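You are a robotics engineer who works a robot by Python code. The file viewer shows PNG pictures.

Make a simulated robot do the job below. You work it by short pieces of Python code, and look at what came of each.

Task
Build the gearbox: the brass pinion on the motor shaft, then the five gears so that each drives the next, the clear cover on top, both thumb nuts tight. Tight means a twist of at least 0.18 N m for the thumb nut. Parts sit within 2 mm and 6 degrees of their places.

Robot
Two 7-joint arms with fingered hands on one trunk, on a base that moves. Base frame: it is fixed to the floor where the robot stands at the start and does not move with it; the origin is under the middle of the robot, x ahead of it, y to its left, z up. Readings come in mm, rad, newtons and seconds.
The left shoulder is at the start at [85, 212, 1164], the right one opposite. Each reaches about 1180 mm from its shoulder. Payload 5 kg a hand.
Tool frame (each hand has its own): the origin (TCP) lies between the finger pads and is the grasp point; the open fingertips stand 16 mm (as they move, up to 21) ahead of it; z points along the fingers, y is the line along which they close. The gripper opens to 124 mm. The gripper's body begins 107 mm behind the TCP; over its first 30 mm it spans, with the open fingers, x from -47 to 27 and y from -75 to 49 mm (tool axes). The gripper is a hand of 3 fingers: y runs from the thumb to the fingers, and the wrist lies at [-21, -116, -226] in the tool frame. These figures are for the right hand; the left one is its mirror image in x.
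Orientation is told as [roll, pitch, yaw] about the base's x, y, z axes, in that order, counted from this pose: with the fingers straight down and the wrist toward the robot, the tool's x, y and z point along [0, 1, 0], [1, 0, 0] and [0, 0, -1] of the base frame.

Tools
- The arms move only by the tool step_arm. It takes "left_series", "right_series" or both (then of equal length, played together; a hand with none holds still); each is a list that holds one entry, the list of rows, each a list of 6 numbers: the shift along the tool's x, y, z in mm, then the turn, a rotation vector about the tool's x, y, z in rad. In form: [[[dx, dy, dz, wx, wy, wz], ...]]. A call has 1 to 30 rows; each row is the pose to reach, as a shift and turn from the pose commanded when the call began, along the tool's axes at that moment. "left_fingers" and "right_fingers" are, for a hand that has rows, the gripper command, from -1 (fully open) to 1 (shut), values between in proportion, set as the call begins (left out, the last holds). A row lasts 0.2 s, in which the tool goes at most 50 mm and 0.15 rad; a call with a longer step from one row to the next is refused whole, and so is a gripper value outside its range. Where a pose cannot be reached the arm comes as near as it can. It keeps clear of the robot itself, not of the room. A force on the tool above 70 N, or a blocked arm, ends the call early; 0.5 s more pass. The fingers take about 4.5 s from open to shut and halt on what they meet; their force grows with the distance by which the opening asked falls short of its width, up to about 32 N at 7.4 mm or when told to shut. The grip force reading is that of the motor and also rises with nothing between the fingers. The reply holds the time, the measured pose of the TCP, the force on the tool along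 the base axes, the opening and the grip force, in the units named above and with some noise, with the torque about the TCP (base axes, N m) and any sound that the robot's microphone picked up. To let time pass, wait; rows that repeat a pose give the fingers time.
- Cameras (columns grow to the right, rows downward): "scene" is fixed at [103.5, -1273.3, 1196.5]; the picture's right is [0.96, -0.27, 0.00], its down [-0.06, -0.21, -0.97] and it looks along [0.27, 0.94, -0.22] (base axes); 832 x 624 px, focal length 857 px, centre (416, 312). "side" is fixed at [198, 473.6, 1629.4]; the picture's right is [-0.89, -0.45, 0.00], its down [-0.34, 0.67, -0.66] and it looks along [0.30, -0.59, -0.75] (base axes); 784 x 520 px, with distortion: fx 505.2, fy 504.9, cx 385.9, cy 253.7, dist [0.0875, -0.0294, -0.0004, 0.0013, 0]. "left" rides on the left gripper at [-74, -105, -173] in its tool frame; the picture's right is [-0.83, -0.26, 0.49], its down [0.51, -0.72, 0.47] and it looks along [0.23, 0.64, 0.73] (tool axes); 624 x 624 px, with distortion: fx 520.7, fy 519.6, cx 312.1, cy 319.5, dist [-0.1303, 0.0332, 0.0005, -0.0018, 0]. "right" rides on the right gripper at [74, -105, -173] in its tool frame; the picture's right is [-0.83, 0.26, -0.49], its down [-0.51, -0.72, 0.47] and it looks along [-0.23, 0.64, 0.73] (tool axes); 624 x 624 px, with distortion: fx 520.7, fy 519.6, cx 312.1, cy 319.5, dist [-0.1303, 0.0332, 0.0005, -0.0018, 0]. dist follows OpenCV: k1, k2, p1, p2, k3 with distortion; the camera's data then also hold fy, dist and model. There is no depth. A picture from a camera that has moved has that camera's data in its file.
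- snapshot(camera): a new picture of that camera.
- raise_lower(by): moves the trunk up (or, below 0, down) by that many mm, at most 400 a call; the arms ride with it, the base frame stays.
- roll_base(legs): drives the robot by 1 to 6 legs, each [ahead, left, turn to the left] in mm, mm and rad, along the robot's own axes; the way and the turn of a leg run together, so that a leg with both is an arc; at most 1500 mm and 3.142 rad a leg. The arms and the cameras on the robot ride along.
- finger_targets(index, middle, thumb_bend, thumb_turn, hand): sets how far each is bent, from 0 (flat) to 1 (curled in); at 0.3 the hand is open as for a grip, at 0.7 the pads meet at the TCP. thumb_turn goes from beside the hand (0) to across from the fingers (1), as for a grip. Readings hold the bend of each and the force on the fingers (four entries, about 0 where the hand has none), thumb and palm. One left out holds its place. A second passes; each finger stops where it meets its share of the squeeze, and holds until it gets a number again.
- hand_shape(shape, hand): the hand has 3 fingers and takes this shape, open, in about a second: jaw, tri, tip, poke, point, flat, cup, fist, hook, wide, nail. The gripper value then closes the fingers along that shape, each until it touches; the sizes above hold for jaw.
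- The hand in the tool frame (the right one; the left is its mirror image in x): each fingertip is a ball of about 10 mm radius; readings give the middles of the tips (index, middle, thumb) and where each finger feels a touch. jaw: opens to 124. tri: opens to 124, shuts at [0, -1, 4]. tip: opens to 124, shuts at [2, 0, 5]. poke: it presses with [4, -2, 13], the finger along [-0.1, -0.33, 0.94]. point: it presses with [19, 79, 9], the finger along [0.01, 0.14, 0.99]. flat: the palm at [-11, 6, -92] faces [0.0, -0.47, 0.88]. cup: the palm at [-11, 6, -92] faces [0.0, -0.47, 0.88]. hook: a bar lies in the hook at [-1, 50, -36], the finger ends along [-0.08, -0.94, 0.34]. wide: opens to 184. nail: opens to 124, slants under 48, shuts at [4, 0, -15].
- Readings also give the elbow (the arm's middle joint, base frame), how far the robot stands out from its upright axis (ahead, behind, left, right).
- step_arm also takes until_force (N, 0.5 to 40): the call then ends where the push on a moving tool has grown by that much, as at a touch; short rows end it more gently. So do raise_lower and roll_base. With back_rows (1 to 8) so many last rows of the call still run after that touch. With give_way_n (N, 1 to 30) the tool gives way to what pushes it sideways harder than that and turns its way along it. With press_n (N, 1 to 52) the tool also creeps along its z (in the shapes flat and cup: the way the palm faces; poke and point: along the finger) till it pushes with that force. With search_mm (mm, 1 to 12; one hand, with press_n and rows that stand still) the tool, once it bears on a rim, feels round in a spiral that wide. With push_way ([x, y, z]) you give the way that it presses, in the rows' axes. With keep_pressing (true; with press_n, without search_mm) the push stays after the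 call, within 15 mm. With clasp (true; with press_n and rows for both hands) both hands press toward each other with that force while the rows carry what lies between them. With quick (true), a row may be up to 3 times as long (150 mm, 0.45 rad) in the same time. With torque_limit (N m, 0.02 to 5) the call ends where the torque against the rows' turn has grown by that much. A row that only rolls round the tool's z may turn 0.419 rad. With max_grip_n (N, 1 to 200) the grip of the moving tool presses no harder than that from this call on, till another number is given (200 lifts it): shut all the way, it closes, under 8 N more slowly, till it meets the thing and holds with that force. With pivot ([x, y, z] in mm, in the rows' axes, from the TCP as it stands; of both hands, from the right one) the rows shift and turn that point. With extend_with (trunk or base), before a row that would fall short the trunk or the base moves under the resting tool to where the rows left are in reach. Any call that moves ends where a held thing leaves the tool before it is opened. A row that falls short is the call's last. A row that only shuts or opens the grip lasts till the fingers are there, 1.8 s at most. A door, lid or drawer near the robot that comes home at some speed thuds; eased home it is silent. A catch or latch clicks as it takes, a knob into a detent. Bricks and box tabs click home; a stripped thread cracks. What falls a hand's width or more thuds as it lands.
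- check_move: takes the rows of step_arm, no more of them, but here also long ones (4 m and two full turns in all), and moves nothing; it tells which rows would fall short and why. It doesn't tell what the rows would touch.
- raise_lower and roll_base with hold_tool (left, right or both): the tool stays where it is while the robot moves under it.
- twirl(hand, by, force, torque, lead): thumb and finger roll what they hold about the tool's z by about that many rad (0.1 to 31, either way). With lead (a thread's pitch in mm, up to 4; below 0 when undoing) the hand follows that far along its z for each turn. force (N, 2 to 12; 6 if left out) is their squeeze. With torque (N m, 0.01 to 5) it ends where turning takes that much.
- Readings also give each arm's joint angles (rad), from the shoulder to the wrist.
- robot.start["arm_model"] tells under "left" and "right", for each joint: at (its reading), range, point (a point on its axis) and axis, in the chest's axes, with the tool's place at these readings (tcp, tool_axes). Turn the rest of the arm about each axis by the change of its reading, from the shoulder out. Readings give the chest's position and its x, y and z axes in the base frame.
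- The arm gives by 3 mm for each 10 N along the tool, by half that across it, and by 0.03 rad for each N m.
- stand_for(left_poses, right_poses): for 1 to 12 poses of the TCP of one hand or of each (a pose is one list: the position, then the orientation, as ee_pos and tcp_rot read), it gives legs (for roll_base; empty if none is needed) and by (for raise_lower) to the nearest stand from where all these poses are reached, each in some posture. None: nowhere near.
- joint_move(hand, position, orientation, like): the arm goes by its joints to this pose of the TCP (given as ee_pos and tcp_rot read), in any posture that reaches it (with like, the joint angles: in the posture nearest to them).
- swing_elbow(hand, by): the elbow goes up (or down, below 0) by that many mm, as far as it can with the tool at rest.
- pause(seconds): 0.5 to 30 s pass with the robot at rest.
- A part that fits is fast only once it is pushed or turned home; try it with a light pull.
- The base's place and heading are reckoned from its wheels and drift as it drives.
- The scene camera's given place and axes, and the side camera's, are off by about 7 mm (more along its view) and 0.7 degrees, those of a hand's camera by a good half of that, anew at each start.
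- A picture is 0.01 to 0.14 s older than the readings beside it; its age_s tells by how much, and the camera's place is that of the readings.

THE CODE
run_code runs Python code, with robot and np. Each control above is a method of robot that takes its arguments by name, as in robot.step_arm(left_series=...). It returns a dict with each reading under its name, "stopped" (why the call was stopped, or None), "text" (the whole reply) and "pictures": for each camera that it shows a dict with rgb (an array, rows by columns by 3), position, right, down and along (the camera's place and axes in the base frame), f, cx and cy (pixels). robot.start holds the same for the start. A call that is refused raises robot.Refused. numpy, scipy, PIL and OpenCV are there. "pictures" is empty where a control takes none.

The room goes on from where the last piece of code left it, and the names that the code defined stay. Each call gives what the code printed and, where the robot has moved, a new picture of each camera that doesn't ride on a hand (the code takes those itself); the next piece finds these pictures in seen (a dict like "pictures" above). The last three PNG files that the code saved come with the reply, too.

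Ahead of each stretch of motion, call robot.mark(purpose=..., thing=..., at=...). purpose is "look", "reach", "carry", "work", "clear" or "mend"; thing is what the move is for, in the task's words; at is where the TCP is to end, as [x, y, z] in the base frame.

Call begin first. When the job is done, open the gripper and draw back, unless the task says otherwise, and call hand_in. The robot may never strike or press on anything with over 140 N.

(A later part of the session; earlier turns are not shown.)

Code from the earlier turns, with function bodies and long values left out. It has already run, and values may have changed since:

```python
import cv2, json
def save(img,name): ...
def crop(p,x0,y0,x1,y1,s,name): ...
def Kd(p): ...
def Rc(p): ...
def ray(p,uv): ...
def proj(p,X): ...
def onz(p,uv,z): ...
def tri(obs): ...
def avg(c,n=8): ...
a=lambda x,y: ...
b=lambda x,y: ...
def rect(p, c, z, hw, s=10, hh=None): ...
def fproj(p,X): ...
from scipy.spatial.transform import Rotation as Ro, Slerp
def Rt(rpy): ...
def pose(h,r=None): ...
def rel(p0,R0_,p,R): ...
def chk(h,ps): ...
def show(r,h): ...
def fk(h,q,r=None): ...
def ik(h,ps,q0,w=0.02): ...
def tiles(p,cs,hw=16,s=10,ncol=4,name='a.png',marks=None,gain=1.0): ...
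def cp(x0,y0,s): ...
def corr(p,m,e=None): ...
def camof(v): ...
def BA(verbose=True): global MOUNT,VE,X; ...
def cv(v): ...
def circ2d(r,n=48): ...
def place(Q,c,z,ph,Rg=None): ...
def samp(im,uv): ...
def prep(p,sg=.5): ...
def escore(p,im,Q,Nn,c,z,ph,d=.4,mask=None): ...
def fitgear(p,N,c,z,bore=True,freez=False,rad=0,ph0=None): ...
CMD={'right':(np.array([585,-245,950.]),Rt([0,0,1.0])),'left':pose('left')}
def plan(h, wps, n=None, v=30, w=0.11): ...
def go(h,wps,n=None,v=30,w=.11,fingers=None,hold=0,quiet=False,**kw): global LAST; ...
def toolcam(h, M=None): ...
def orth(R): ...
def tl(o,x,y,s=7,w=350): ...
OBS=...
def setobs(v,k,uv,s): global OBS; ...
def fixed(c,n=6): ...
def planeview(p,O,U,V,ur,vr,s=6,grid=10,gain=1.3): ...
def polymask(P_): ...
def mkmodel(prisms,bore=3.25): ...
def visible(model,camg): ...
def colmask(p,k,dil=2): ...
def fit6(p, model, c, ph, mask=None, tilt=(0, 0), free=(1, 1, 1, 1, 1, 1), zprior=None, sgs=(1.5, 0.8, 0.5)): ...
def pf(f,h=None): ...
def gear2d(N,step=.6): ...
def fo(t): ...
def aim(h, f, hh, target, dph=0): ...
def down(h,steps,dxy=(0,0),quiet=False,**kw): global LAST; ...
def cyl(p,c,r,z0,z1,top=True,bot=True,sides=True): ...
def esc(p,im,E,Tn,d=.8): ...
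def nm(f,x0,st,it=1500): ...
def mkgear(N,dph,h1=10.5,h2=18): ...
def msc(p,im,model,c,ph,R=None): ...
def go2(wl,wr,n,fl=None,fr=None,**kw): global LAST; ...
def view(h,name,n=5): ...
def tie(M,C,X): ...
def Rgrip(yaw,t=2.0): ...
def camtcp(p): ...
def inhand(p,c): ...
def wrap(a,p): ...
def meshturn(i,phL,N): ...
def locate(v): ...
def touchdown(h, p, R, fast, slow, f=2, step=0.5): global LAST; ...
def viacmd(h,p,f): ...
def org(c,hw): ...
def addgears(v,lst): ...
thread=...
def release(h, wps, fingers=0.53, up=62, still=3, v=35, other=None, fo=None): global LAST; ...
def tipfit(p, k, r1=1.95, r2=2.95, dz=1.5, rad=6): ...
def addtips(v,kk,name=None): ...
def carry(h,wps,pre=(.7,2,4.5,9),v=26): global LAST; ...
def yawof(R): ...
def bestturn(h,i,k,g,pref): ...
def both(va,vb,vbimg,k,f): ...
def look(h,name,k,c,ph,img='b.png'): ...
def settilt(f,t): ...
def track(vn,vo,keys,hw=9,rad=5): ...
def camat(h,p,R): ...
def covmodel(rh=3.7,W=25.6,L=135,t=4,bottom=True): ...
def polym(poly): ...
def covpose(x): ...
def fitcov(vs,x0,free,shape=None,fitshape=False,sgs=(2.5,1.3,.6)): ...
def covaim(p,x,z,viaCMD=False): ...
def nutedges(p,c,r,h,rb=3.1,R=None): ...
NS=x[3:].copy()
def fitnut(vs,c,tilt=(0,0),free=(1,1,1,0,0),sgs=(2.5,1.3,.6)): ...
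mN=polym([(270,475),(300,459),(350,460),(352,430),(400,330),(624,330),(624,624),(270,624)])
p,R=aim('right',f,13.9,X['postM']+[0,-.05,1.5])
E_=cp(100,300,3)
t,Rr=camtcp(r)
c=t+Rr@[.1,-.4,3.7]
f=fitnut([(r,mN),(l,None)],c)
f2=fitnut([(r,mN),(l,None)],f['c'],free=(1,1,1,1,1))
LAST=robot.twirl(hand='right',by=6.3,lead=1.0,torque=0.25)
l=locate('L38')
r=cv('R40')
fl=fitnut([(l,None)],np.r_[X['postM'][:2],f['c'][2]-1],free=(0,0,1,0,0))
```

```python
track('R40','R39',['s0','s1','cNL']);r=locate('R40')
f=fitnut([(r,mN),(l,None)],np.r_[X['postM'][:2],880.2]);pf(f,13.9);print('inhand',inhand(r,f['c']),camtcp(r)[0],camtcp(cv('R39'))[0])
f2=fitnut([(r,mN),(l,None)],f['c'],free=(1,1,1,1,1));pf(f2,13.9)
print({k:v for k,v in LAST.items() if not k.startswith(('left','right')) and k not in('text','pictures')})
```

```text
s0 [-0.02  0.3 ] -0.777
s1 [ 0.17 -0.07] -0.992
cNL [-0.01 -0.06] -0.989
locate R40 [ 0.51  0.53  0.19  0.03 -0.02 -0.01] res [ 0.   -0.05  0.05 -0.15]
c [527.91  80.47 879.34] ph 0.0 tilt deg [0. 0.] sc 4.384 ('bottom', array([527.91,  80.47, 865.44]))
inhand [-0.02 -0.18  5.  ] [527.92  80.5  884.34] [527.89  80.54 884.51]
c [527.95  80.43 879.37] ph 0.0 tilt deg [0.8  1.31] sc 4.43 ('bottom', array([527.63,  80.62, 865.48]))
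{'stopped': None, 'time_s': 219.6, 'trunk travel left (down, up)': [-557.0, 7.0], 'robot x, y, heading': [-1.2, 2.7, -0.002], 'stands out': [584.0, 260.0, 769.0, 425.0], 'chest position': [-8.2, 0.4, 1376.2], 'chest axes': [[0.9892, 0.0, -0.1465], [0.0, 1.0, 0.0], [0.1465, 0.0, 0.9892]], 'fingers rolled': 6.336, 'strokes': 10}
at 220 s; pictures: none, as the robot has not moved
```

```python
robot.mark(purpose='work',thing='thumb nut',at=[527.3,81.0,880.8])
down('right',[.6],max_grip_n=200)
LAST=robot.twirl(hand='right',by=22,lead=1.0,torque=0.26)
def tw(r_): print({k:v for k,v in r_.items() if not k.startswith(('left','right','chest','trunk','robot x','stands')) and k not in('text','pictures')});show(r_,'right');print([l_ for l_ in r_['text'].split('\n') if not l_.startswith(('left_','right_','time','trunk','robot x','stands','chest'))])
tw(LAST)
CMD['right']=pose('right')
r=view('right','R41');l=view('left','L39')
track('L39','L33',['cNL','cNR','nutA','g0']);l=locate('L39');track('R41','R40',['s0','s1','cNL'],rad=8);r=locate('R41')
f=fitnut([(r,mN),(l,None)],np.r_[X['postM'][:2],877.5]);pf(f,13.9);print('inhand',inhand(r,f['c']),camtcp(r)[0])
fl=fitnut([(l,None)],np.r_[X['postM'][:2],f['c'][2]],free=(0,0,1,0,0));pf(fl,13.9)
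crop(r,100,300,400,624,3,'b.png')
crop(l,330,150,480,300,6,'c.png')
```

```text
t 220.2 stop None | right [527.8, 81.1, 883.4] [0.0, -0.029, 0.608] F [0.2, 1.1, -0.6] T [-0.01, -0.02, 0.04] gap 30.3 grip 0.1 tips [[1.7, 24.5, 4.9], [-13.0, -4.4, -57.4], [0.7, -25.9, 3.2]] ff [0.1, 0.0, 0.1, 0.0, 0.0, 0.1]
 mean None []
{'stopped': None, 'time_s': 290.8, 'fingers rolled': 14.626, 'strokes': 22}
t 290.8 stop None | right [539.2, 81.7, 879.4] [0.031, 0.008, -1.191] F [0.1, 0.2, 2.2] T [-0.12, -0.03, -0.01] gap 39.6 grip 0.0 tips [[0.7, 30.5, 4.4], [-13.1, -4.6, -59.8], [0.7, -25.9, 3.2]] ff [1.9, 0.0, 0.0, 0.0, 0.0, 0.0]
['fingers rolled: 14.626', 'strokes: 22']
cNL [0.15 0.23] -0.995
cNR [-2.79 -3.12] -0.275
nutA [1.03 5.03] -0.839
g0 [0.23 0.35] -0.944
locate L39 [-0.5   1.52  0.14 -1.04 -0.    0.01] res [-0.45  0.53 -0.68 -2.63  0.73  1.67]
s0 [5.82 7.53] -0.465
s1 [6.27 0.76] -0.369
cNL [23.43 66.14] -0.57
Traceback (most recent call last):
  File "code91", line 8, in <module>
    track('L39','L33',['cNL','cNR','nutA','g0']);l=locate('L39');track('R41','R40',['s0','s1','cNL'],rad=8);r=locate('R41')
                                                                                                              ~~~~~~^^^^^^^
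  File "code34", line 11, in locate
    s=least_squares(f,np.zeros(6));VE[v]=s.x*[1,1,1,.01,.01,.01];print('locate',v,s.x,'res',s.fun[:-6]);return cv(v)
  File "code34", line 10, in f
    return np.r_[np.concatenate([(fproj(p,X[k])[0]-uv)/s for _,k,uv,s in ob]),e/[.7,.7,.7,.2,.2,.2]]
                 ~~~~~~~~~~~~~~^^^^^^^^^^^^^^^^^^^^^^^^^^^^^^^^^^^^^^^^^^^^^^
ValueError: need at least one array to concatenate
at 291 s; pictures: scene, side
```

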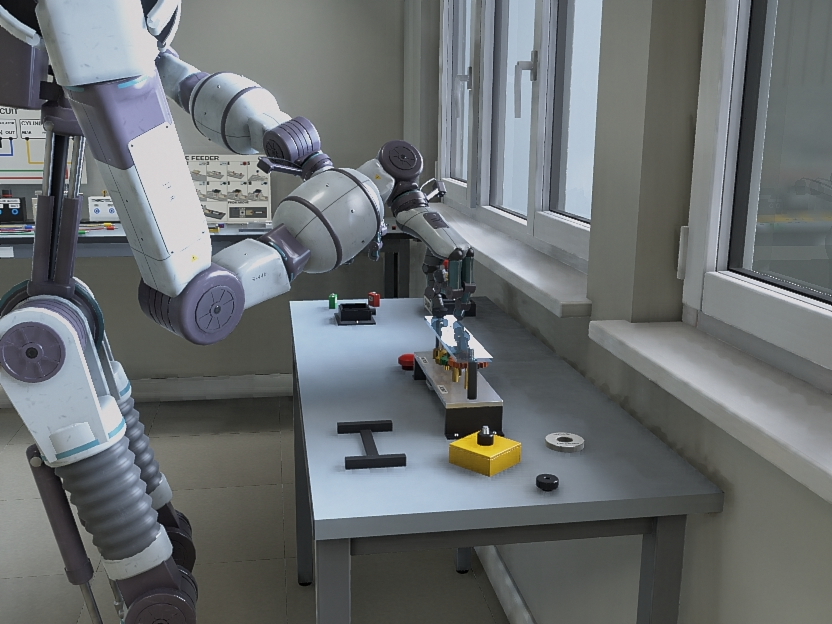

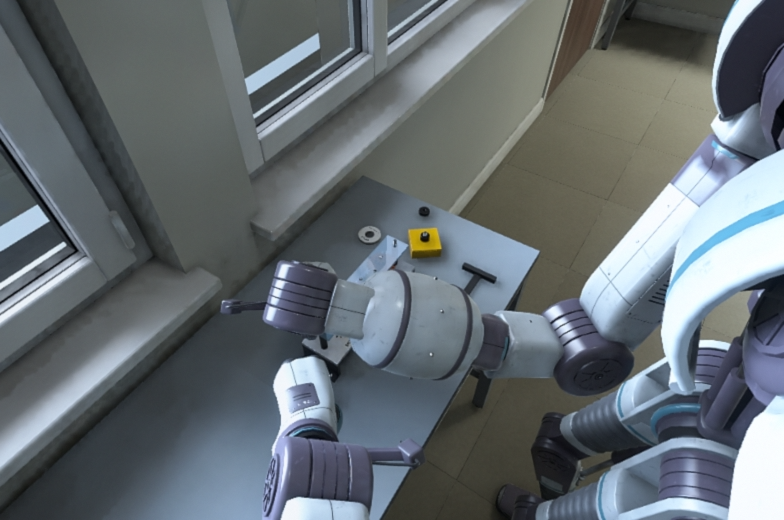

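```python
print(LAST['text'])
VE['L39']=VE['L38'].copy();OBS[:]=[o for o in OBS if o[0]!='L39']
l=cv('L39');r=cv('R41')
crop(r,0,0,624,624,1.5,'a.png') if False else save(r['rgb'],'a.png') if False else None
crop(r,0,0,624,624,2,'a.png')
crop(l,0,0,624,624,2,'b.png')
crop(l,330,150,480,300,6,'c.png')
```

```text
time_s: 290.8
left_ee_pos: [425.1, 247.6, 949.0]
left_tcp_rot: [0.008, -0.21, -0.732]
left_wrist_force: [-0.1, -0.5, -0.1]
left_mean force: [-0.34, 0.01, -0.16]
left_torque: [-0.04, 0.01, -0.01]
left_finger_gap: 32.9
left_gripper_force: 0.2
left_shape: tip
left_bend: [0.58, 0.93, 0.59, 1.0]
left_finger forces: [0.0, 0.0, 0.1, 0.1, 0.0, 0.0]
left_fingertips: [[-1.0, 27.6, 5.3], [11.8, -3.2, -56.7], [-0.7, -26.9, 2.3]]
left_joint angles: [0.393, 1.471, -0.852, 2.365, 0.648, -0.422, 0.503]
left_elbow: [48.5, 686.9, 1306.6]
right_ee_pos: [539.2, 81.7, 879.4]
right_tcp_rot: [0.031, 0.008, -1.191]
right_wrist_force: [0.1, 0.2, 2.2]
right_mean force: [0.23, 0.02, 2.31]
right_torque: [-0.12, -0.03, -0.01]
right_finger_gap: 39.6
right_gripper_force: 0.0
right_shape: tip
right_bend: [0.56, 0.94, 0.6, 1.0]
right_finger forces: [1.9, 0.0, 0.0, 0.0, 0.0, 0.0]
right_fingertips: [[0.7, 30.5, 4.4], [-13.1, -4.6, -59.8], [0.7, -25.9, 3.2]]
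right_touch: [[-1.4, 31.3, 13.8], -, -]
right_joint angles: [0.323, -0.34, -0.553, 1.702, -0.916, -1.991, 1.414]
right_elbow: [120.0, -32.3, 942.1]
trunk travel left (down, up): [-557.0, 6.0]
robot x, y, heading: [-1.2, 2.7, -0.002]
stands out: [583.0, 260.0, 769.0, 296.0]
chest position: [-8.8, 0.4, 1376.5]
chest axes: [[0.9895, 0.0, -0.1447], [0.0, 1.0, 0.0], [0.1447, 0.0, 0.9895]]
fingers rolled: 14.626
strokes: 22
at 291 s; pictures: a.png, b.png, c.png
```

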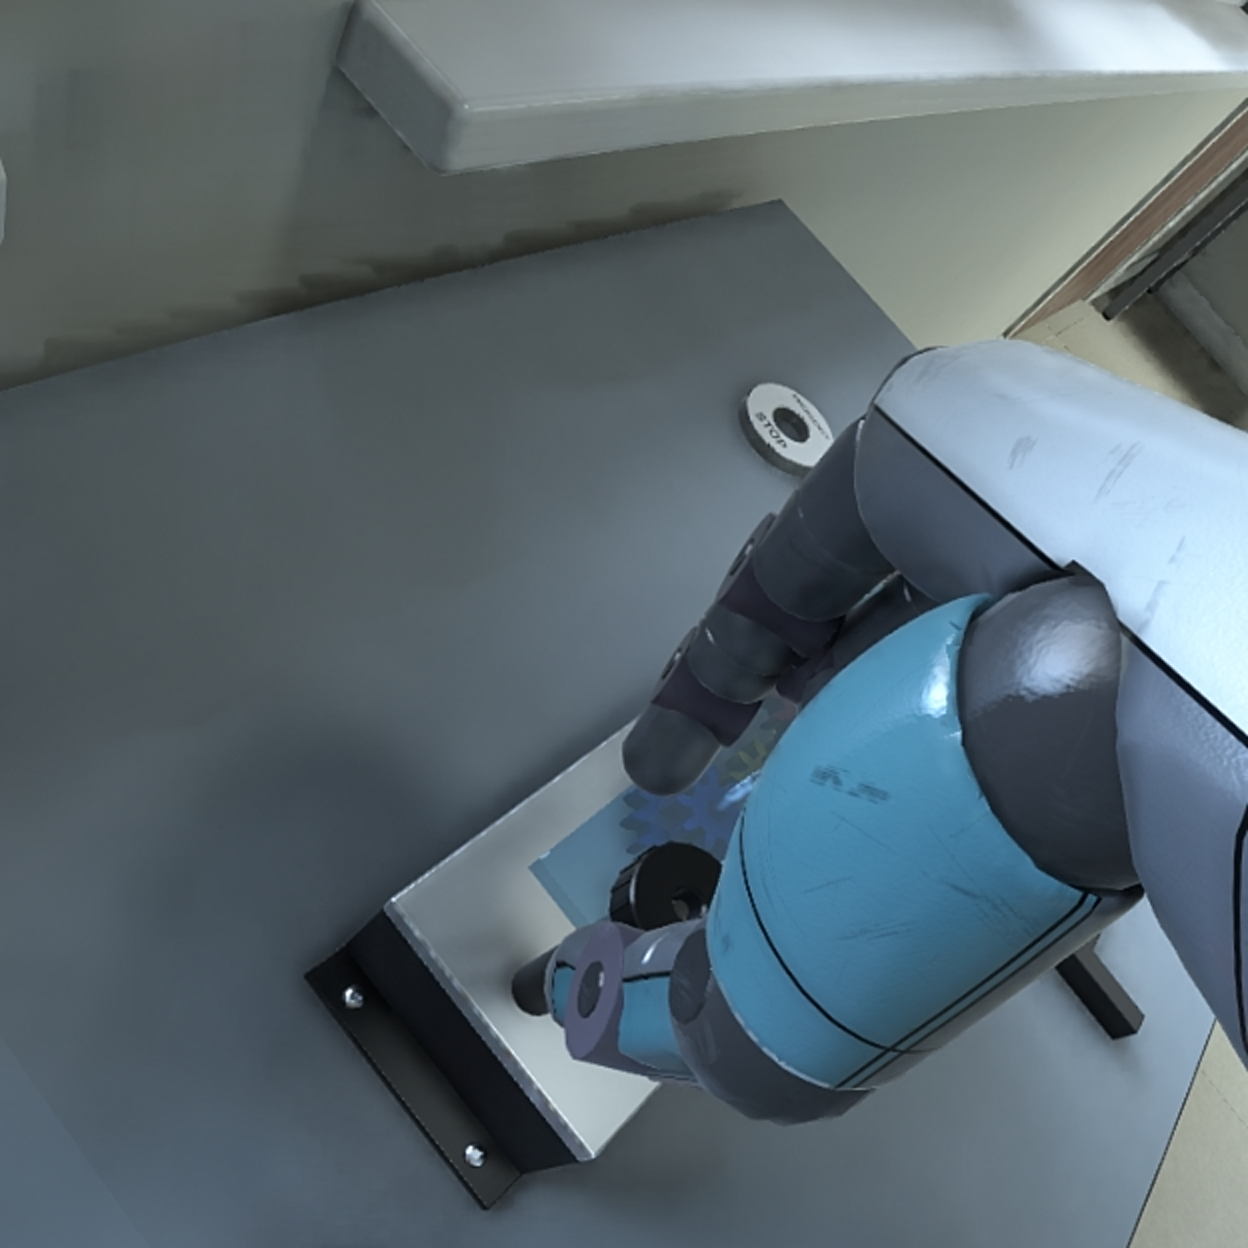

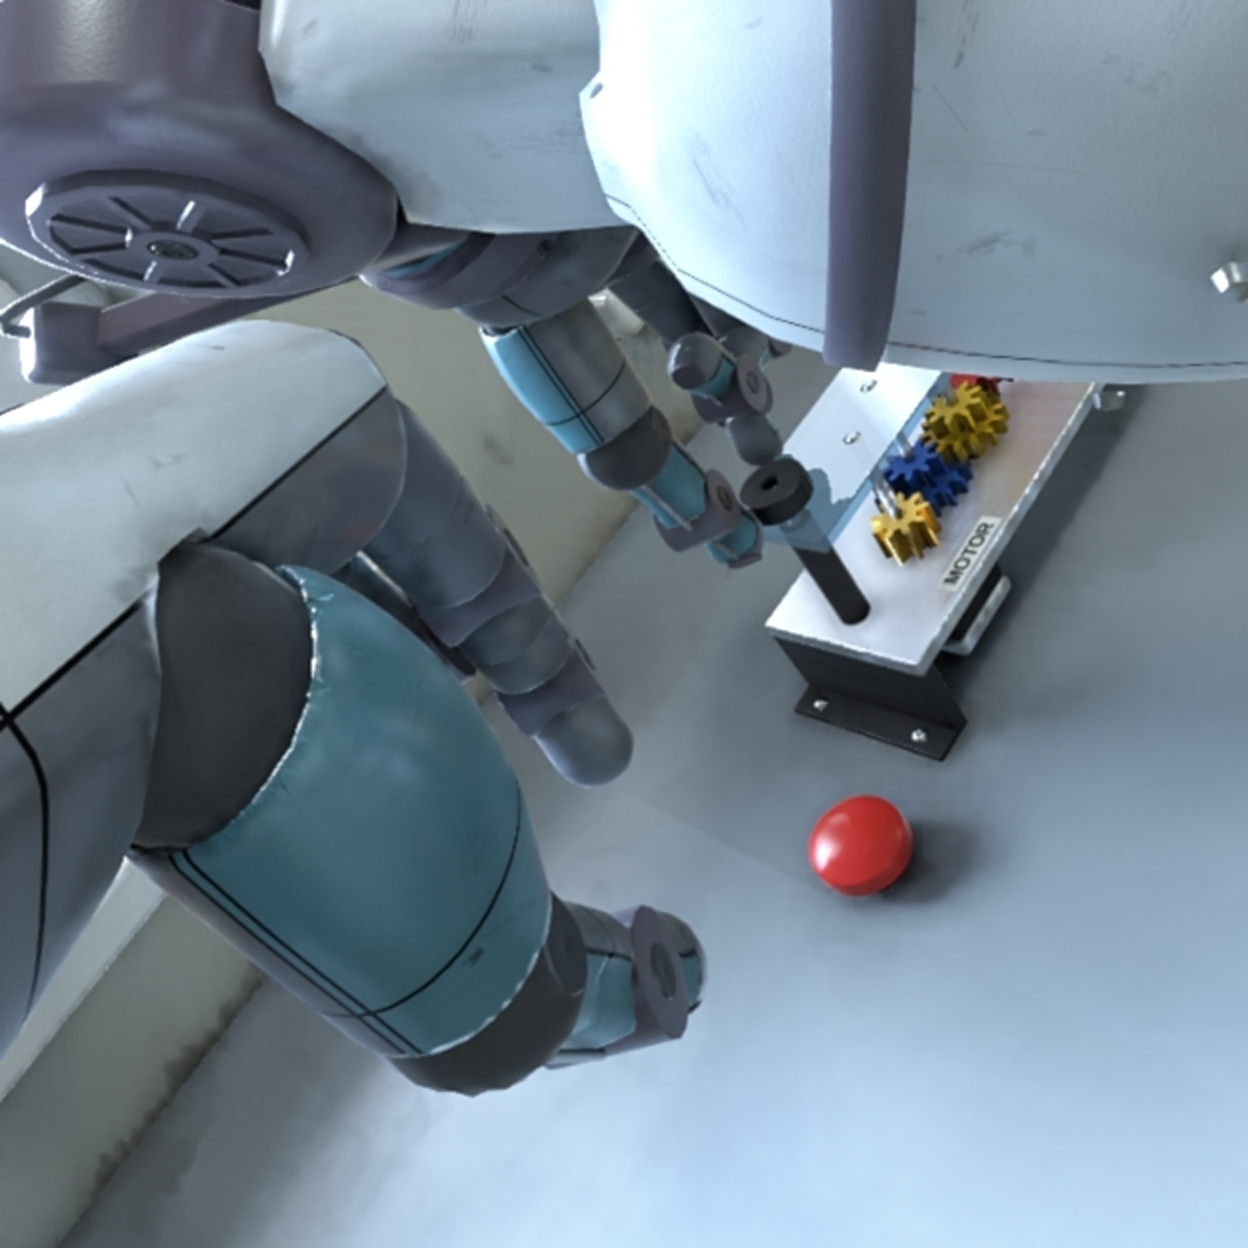

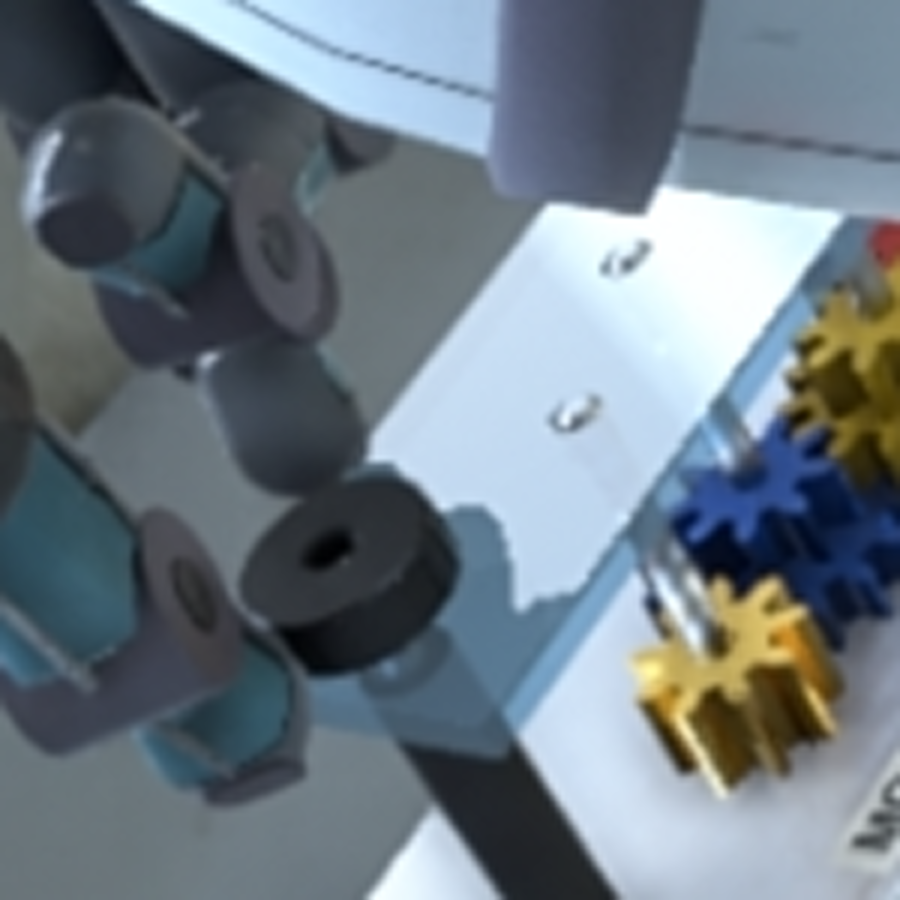

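```python
track('L39','L33',['cNL','g0','s0','s1']);l=locate('L39')
fl=fitnut([(l,None)],np.r_[X['postM'][:2],877.5],free=(0,0,1,0,0));pf(fl,13.9)
r=cv('R41')
print({k:X[k] for k in X})
print(robot.start['arm_model']['right'])
ks=['s0','cNL','postM']
for k in ks: print(k,fproj(r,X[k]))
tiles(r,[fproj(r,X['postM']+[0,0,3])[0]],60,7,1,'a.png',marks=np.vstack([fproj(r,nutedges(r,np.r_[X['postM'][:2],877.2],*NS)[0]),fproj(r,X['postM']),fproj(r,X['s0'])]),gain=1.8)
tiles(l,[fproj(l,fl['c']-[0,0,6])[0]],30,14,1,'b.png',marks=np.vstack([fproj(l,nutedges(l,fl['c'],*NS)[0]),fproj(l,X['postM'])]),gain=1.3)
s=seen['scene'];crop(s,400,270,500,370,9,'c.png')
```

```text
cNL [0.15 0.23] -0.995
g0 [0.23 0.35] -0.944
s0 [-3.22 -2.34] -0.255
s1 [-2.56 -3.04] -0.229
locate L39 [ 0.18 -0.33  0.5  -0.12 -0.06  0.  ] res [-0.01  0.1  -0.1  -0.41]
c [527.25  80.67 877.47] ph 0.0 tilt deg [0. 0.] sc 2.327 ('bottom', array([527.25,  80.67, 863.57]))
{'blue': array([388.77, 180.12, 768.48]), 'cFR': array([ 540.52, -183.67,  799.18]), 'cNL': array([487.74, 101.13, 799.17]), 'cNR': array([ 458.01, -175.69,  799.11]), 'cov1': array([332.37, -54.47, 768.98]), 'cov2': array([383.82, -59.1 , 768.96]), 'cov3': array([ 354.08, -329.5 ,  768.92]), 'cov4': array([ 303.69, -322.83,  768.96]), 'g0': array([516.94,  41.26, 817.62]), 'g1': array([524.61,  11.15, 820.1 ]), 'g2': array([511.05, -14.03, 829.26]), 'g3': array([518.37, -49.51, 838.13]), 'g4': array([503.46, -79.84, 847.26]), 'green': array([665.64,  26.53, 768.4 ]), 'nutA': array([ 523.92, -378.56,  765.14]), 'nutB': array([ 638.55, -179.96,  765.12]), 'orange': array([ 631.57, -364.28,  768.47]), 'pinion': array([ 585.87, -177.88,  765.93]), 'postJ': array([ 501.15, -163.49,  873.85]), 'postM': array([527.25,  80.67, 873.87]), 'red': array([398.93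,  52.87, 768.52]), 's0': array([516.98,  41.56, 864.01]), 's1': array([524.38,  11.34, 863.93]), 's2': array([510.97, -14.08, 864.  ]), 's3': array([518.31, -49.48, 864.1 ]), 's4': array([503.52, -79.79, 864.05]), 's5': array([ 510.18, -117.79,  864.04]), 'yellow': array([619.34, -99.54, 768.52]), 'g5': array([ 510.18, -117.79,  856.2 ])}
{'at': [0.56723, 1.96402, 0.23178, 2.16805, 1.59733, -1.03166, 0.76149], 'range': [[-1.15192, 2.96706], [-0.40143, 2.56563], [-2.56563, 2.56563], [0.03491, 2.51327], [-2.86234, 2.86234], [-2.00713, 2.00713], [-3.00197, 3.00197]], 'point': [[20.0, -128.0, 0.0], [20.0, -211.7, 0.0], [-9.6, -344.3, 46.4], [-53.1, -650.5, 179.8], [54.0, -592.4, 259.9], [264.3, -414.6, 379.6], [315.7, -414.6, 360.1]], 'axis': [[0.0, -1.0, 0.0], [-0.8434, 0.0, -0.5374], [-0.2059, -0.9237, 0.3232], [-0.6767, 0.373, 0.6348], [0.7003, 0.5922, 0.3986], [0.2452, -0.7239, 0.6448], [0.9349, 0.0004, -0.355]], 'slides': [False, False, False, False, False, False, False], 'tcp': [482.4, -393.1, 250.5], 'tool_axes': [[-0.0003, 1.0, 0.0002], [0.8462, 0.0001, 0.5329], [0.5329, 0.0004, -0.8462]]}
s0 [[381.2  421.04]]
cNL [[291.29 579.02]]
postM [[333.1  453.87]]
at 291 s; pictures: a.png, b.png, c.png
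```

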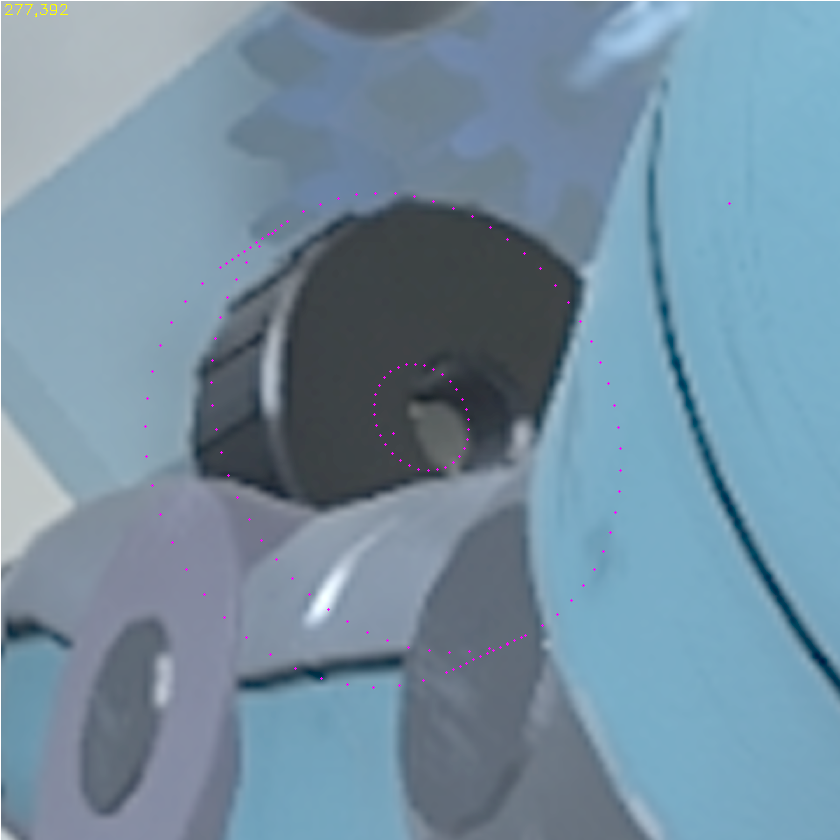

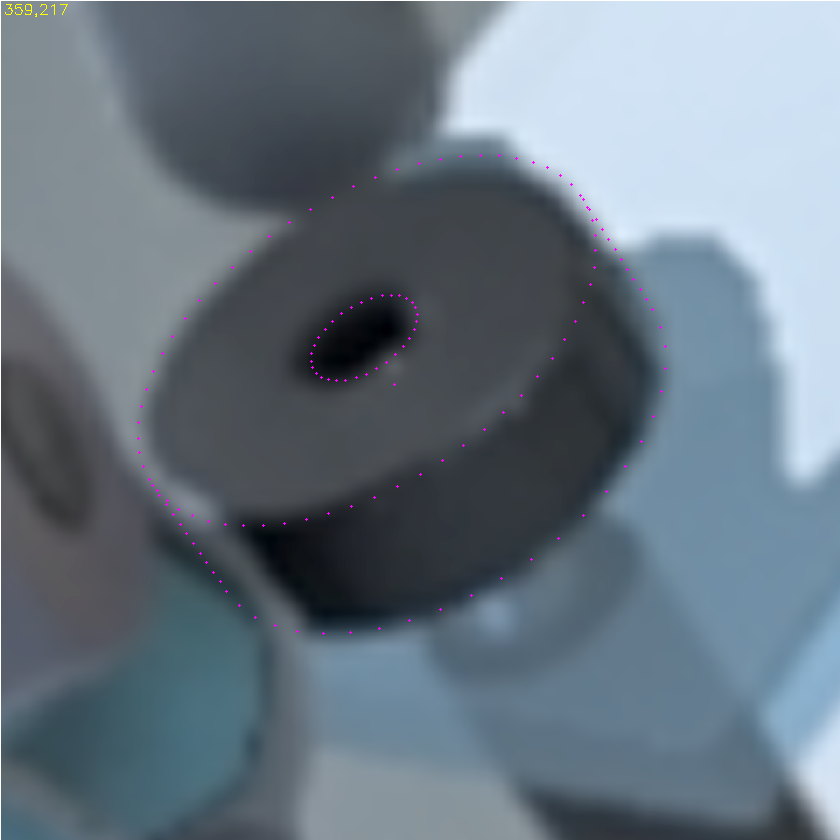

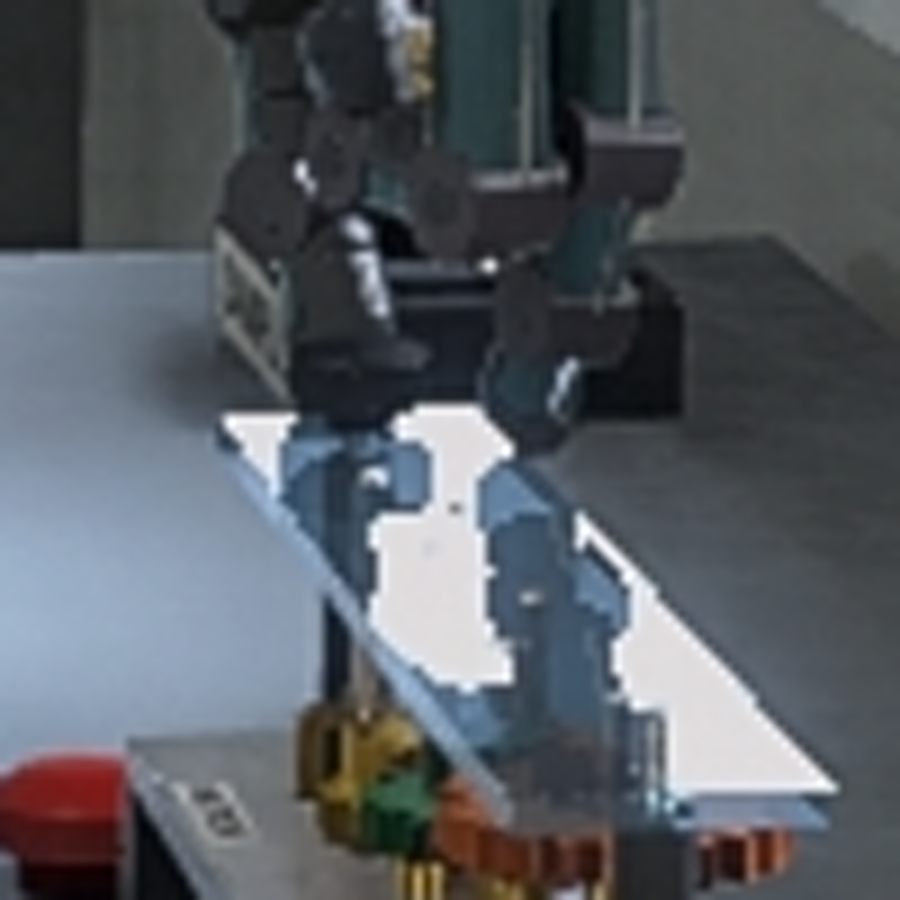

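```python
print(robot.check_move(right_series=[[[0,0,0,0,0,0]]])['text'])
robot.mark(purpose='mend',thing='thumb nut',at=[527.5,81.0,892.0])
CMD['right']=pose('right');p0,R0_=CMD['right']
go('right',[(p0+[0,0,13],Ro.from_rotvec([0,0,.28]).as_matrix()@R0_)],n=3)
print(CMD['right'][0],LAST['right_joint angles'])
```

```text
every row is in reach
right fingertips at the last pose, as now bent (base frame): [[551.0, 56.0, 873.0], [524.0, 80.0, 936.0], [530.0, 105.0, 876.0]]
rows 4  t 292.4 stop None | right [539.2, 82.6, 891.9] [0.037, 0.004, -0.914] F [-0.2, 0.5, 1.1] T [0.02, -0.01, 0.02] gap 30.9 grip 0.1 tips [[2.5, 23.4, 4.8], [-13.9, -4.4, -56.6], [0.1, -25.3, 3.2]] ff [0.1, 0.0, 0.0, 0.1, 0.0, 0.0]
[539.2  81.7 892.4] [0.391, -0.159, -0.702, 1.812, -0.675, -2.005, 1.316]
at 292 s; pictures: scene, side
```

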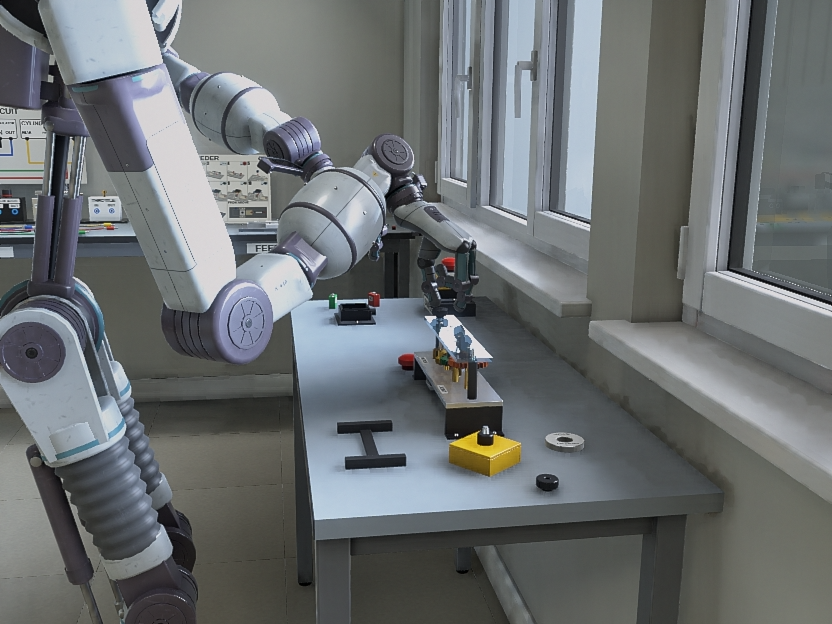

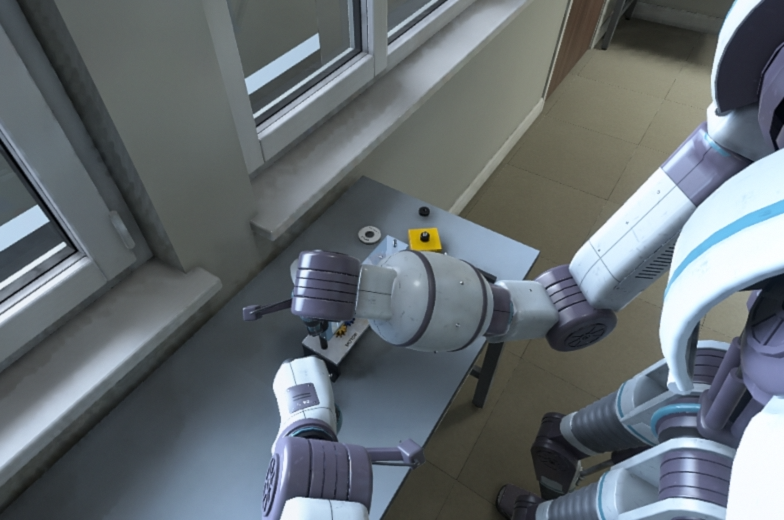

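```python
robot.mark(purpose='mend',thing='thumb nut',at=[527.5,81.0,895.0])
go('right',[(np.array([527.8,81.1,903.]),Rgrip(40,1.5))],w=.14)
LAST=robot.hand_shape(shape='tri',hand='right');show(LAST,'right')
down('right',[1]*7,fingers=0.33)
print(LAST['right_joint angles'])
r=view('right','R42');l=view('left','L40')
r=cv('R42')
crop(r,100,300,400,624,3,'b.png')
crop(l,330,150,480,300,6,'c.png')
```

```text
rows 16  t 296.1 stop None | right [528.2, 80.7, 902.1] [-0.001, -0.027, 0.697] F [-0.1, -1.7, -0.3] T [0.01, -0.02, 0.0] gap 30.9 grip 0.0 tips [[2.5, 23.4, 4.8], [-13.9, -4.4, -56.6], [0.1, -25.3, 3.2]] ff [0.1, 0.0, 0.1, 0.0, 0.0, 0.0]
t 296.9 stop None | right [528.0, 80.6, 902.1] [-0.001, -0.027, 0.697] F [0.5, -0.6, 0.4] T [-0.03, 0.02, 0.05] gap 118.7 grip 0.1 tips [[12.2, 68.6, 4.9], [-12.9, 61.9, 5.0], [0.0, -71.5, 2.0]] ff [0.1, 0.0, 0.0, 0.0, 0.1, 0.0]
t 300.4 stop None | right [526.7, 81.6, 894.8] [0.001, -0.027, 0.695] F [0.1, -0.3, -0.3] T [0.03, 0.02, 0.0] gap 40.9 grip 0.1 tips [[12.3, 29.9, 4.6], [-12.0, 30.5, 4.9], [-0.7, -31.5, 3.6]] ff [0.0, 0.1, 0.0, 0.1, 0.1, 0.1]
 mean None []
[0.588, 0.389, -0.876, 2.035, 0.407, -1.332, 0.346]
at 300 s; pictures: scene, side, b.png, c.png
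```

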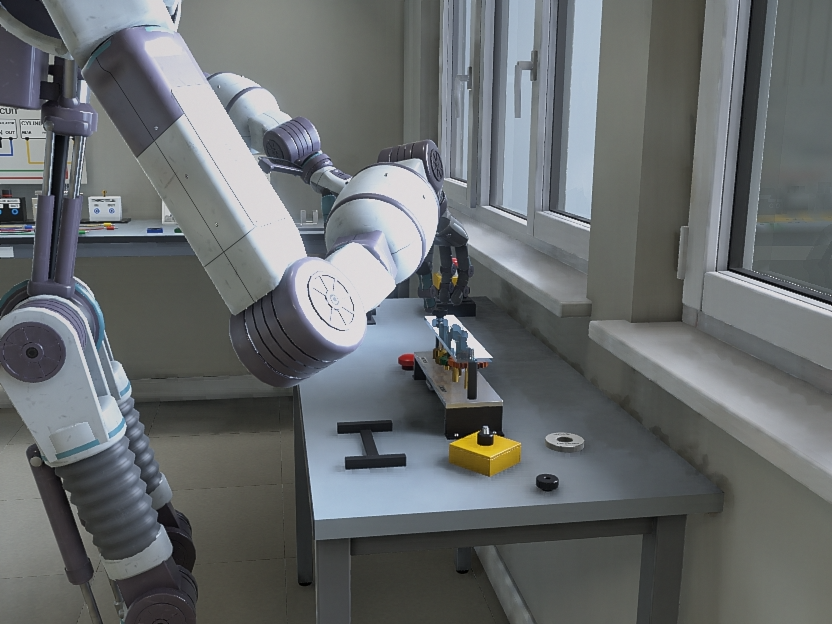

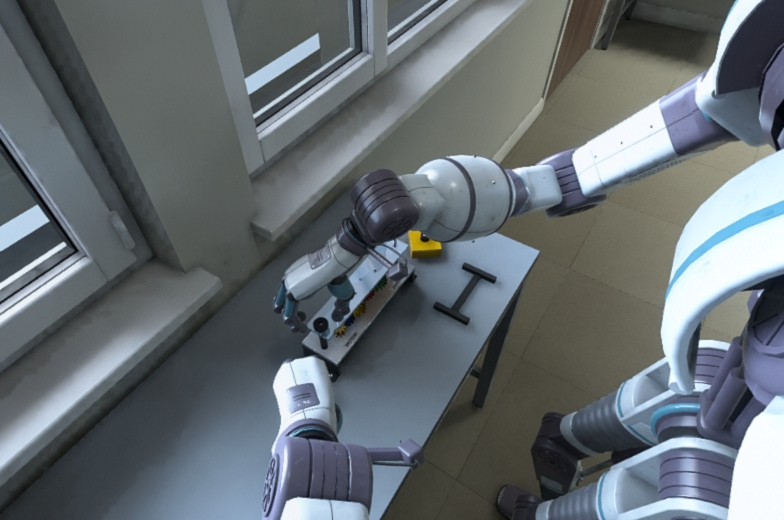

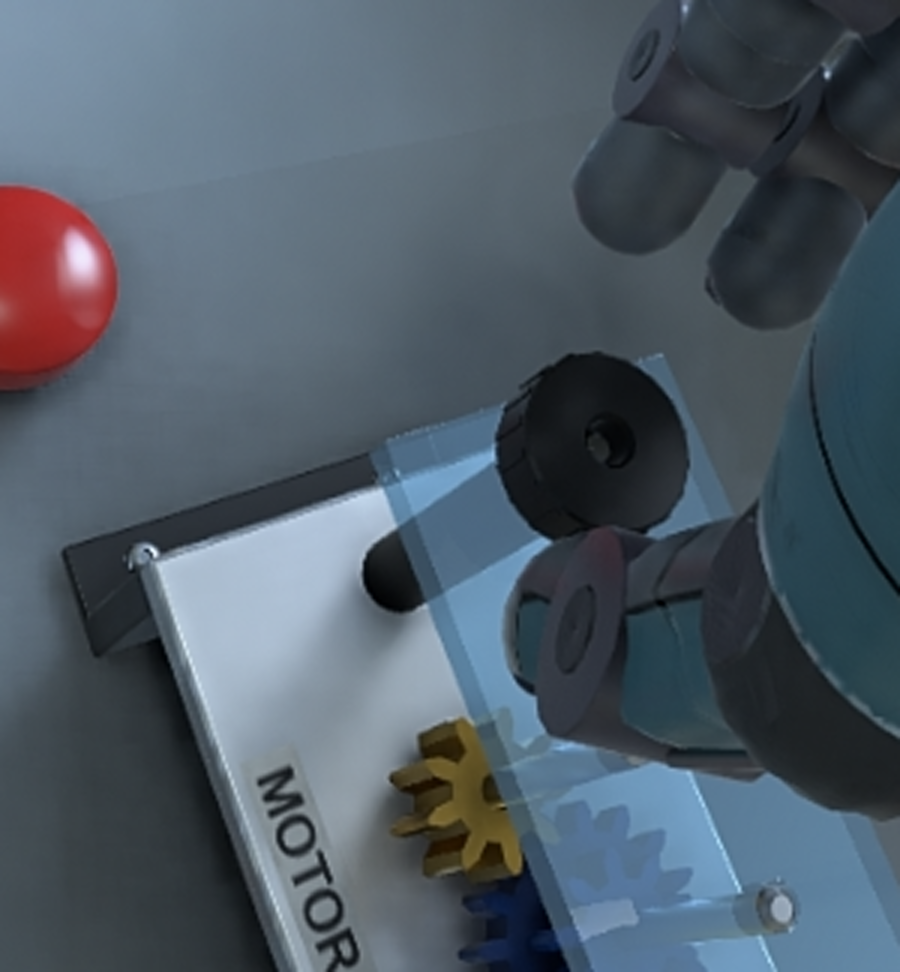

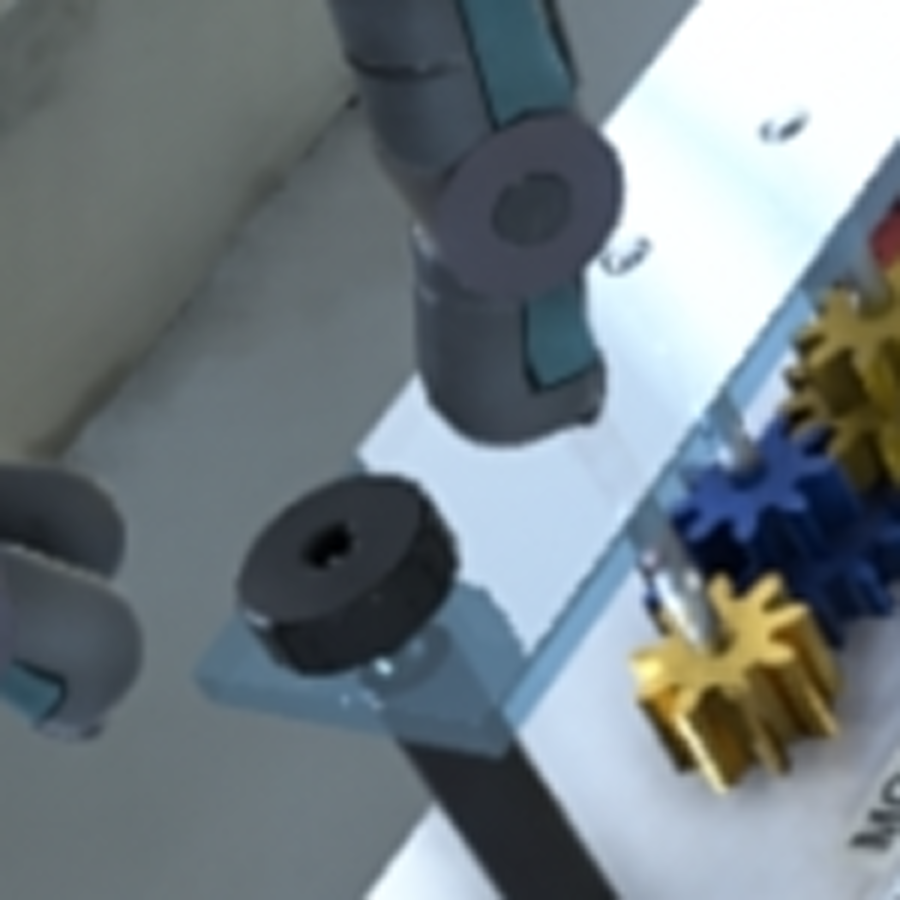

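```python
track('L40','L33',['cNL','cNR','nutA','g0']);l=locate('L40')
E_=cp(100,300,3)
setobs('R42','s1',E_(781,908),.5);setobs('R42','postM',E_(595,445),.8);setobs('R42','cNL',E_(151,561),1.2);r=locate('R42')
m2=np.ones((624,624),np.uint8);cv2.fillPoly(m2,[np.array([E_(490,600),E_(530,535),E_(590,515),E_(760,500),E_(760,800),E_(490,800)]).astype(np.int32)],0)
f=fitnut([(r,m2),(l,None)],np.r_[X['postM'][:2],877.2]);pf(f,13.9);print('inhand',inhand(r,f['c']),camtcp(r)[0],CMD['right'][0])
f1=fitnut([(r,m2)],np.r_[X['postM'][:2],877.0],free=(1,1,0,0,0));pf(f1,13.9);print('inhand',inhand(r,f1['c']))
tiles(r,[fproj(r,f['c'])[0]],50,8,1,'a.png',marks=f['uv'],gain=1.8)
```

```text
cNL [0.01 0.07] -0.998
cNR [0.29 0.18] -0.987
nutA [ 0.11 -0.  ] -0.999
g0 [ 0.32 -0.02] -0.93
locate L40 [ 0.28 -0.36  0.57 -0.06 -0.03 -0.02] res [ 0.31 -0.18 -0.08 -0.3   0.3   0.32 -0.62 -0.1 ]
locate R42 [ 0.68 -0.92 -0.18  0.01 -0.04 -0.  ] res [-0.31 -0.43  0.78  1.23  0.56 -0.11]
c [527.26  80.65 877.17] ph 0.0 tilt deg [0. 0.] sc 4.348 ('bottom', array([527.26,  80.65, 863.27]))
inhand [-0.45 -0.84 19.07] [527.23  81.19 896.25] [527.8  81.1 896. ]
c [527.2   80.51 877.  ] ph 0.0 tilt deg [0. 0.] sc 1.969 ('bottom', array([527.2 ,  80.51, 863.1 ]))
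inhand [-0.52 -0.98 19.23]
at 300 s; pictures: a.png
```

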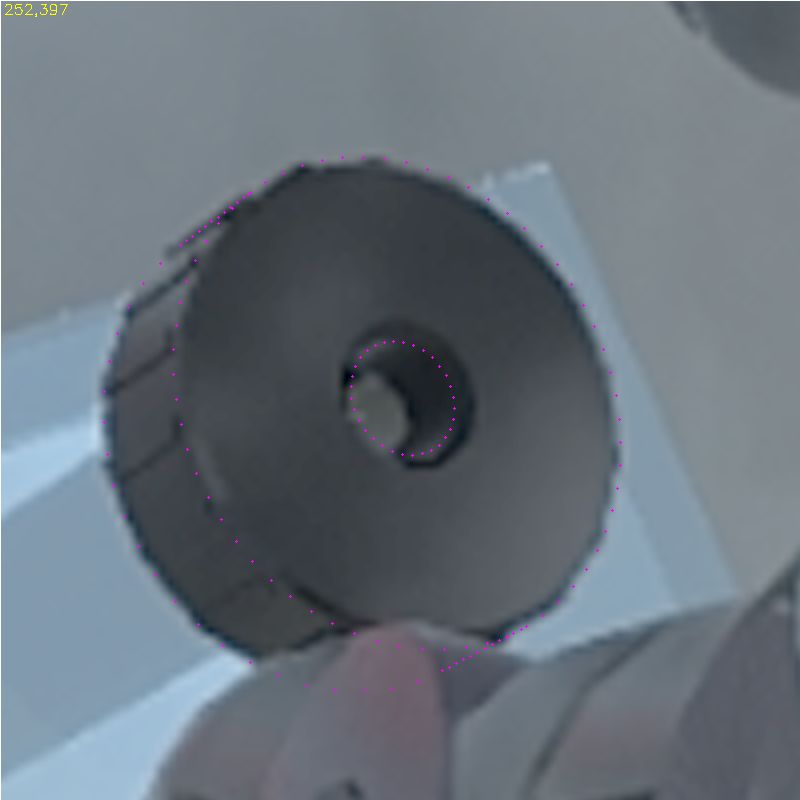

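```python
t,Rr=camtcp(r);p0,R0_=CMD['right']
d=f['c']-(t+Rr@[0,1.3,3.5]);p=p0+d;print(d,p)
robot.mark(purpose='reach',thing='thumb nut',at=[float(v) for v in p])
thread('right',p+[0,0,2],R0_,4,[1,1],F=3)
down('right',[0,0],fingers=1,max_grip_n=22)
print(LAST.get('right_touch'))
def tq(h='right',n=16):
    T=[];F=[]
    for i in range(n):
        s=robot.snapshot(camera=h)
        if h+'_torque' not in s: print(s.keys());return
        T.append(s[h+'_torque']);F.append(s[h+'_wrist_force'])
    print('T',np.mean(T,0).round(3).tolist(),'sd',np.std(T,0).round(3).tolist(),'F',np.mean(F,0).round(2),'t',s['time_s'])
    return np.mean(T,0),np.mean(F,0)
tq()
r=view('right','R43');l=view('left','L41')
r=cv('R43')
crop(r,230,360,400,530,6,'b.png')
crop(l,330,150,480,300,6,'c.png')
```

```text
[ -1.04  -1.43 -15.62] [526.76  79.67 880.38]
t 302.4 stop stopped in row 6 (right hand): the force on the tool changed by as much as was asked; the commanded pose now lies on the row's line, as far along as the tool got | right [527.4, 79.9, 879.7] [0.001, -0.027, 0.695] F [-0.2, 1.5, 0.5] T [0.0, 0.05, 0.01] gap 40.9 grip 0.0 tips [[12.3, 29.9, 4.6], [-12.0, 30.5, 4.9], [-0.7, -31.5, 3.6]] ff [0.1, 0.1, 0.0, 0.1, 0.2, 0.0]
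None [526.76  79.67 879.7 ]
t 304.4 stop None | right [527.5, 79.7, 880.5] [0.001, -0.027, 0.696] F [-2.0, -2.6, -0.8] T [-0.02, 0.04, -0.04] gap 17.8 grip 22.0 tips [[12.4, 18.7, 4.0], [-13.3, 16.2, 4.1], [0.4, -20.4, 3.1]] ff [9.9, 9.8, 0.0, 0.0, 22.6, 0.1]
 mean [-0.81, -0.53, 0.71] []
[[7.2, 12.0, 4.4], [-8.1, 11.5, 4.9], [-0.4, -12.8, 3.3]]
dict_keys(['stopped', 'text', 'taken', 'pictures'])
at 304 s; pictures: scene, side, b.png, c.png
```

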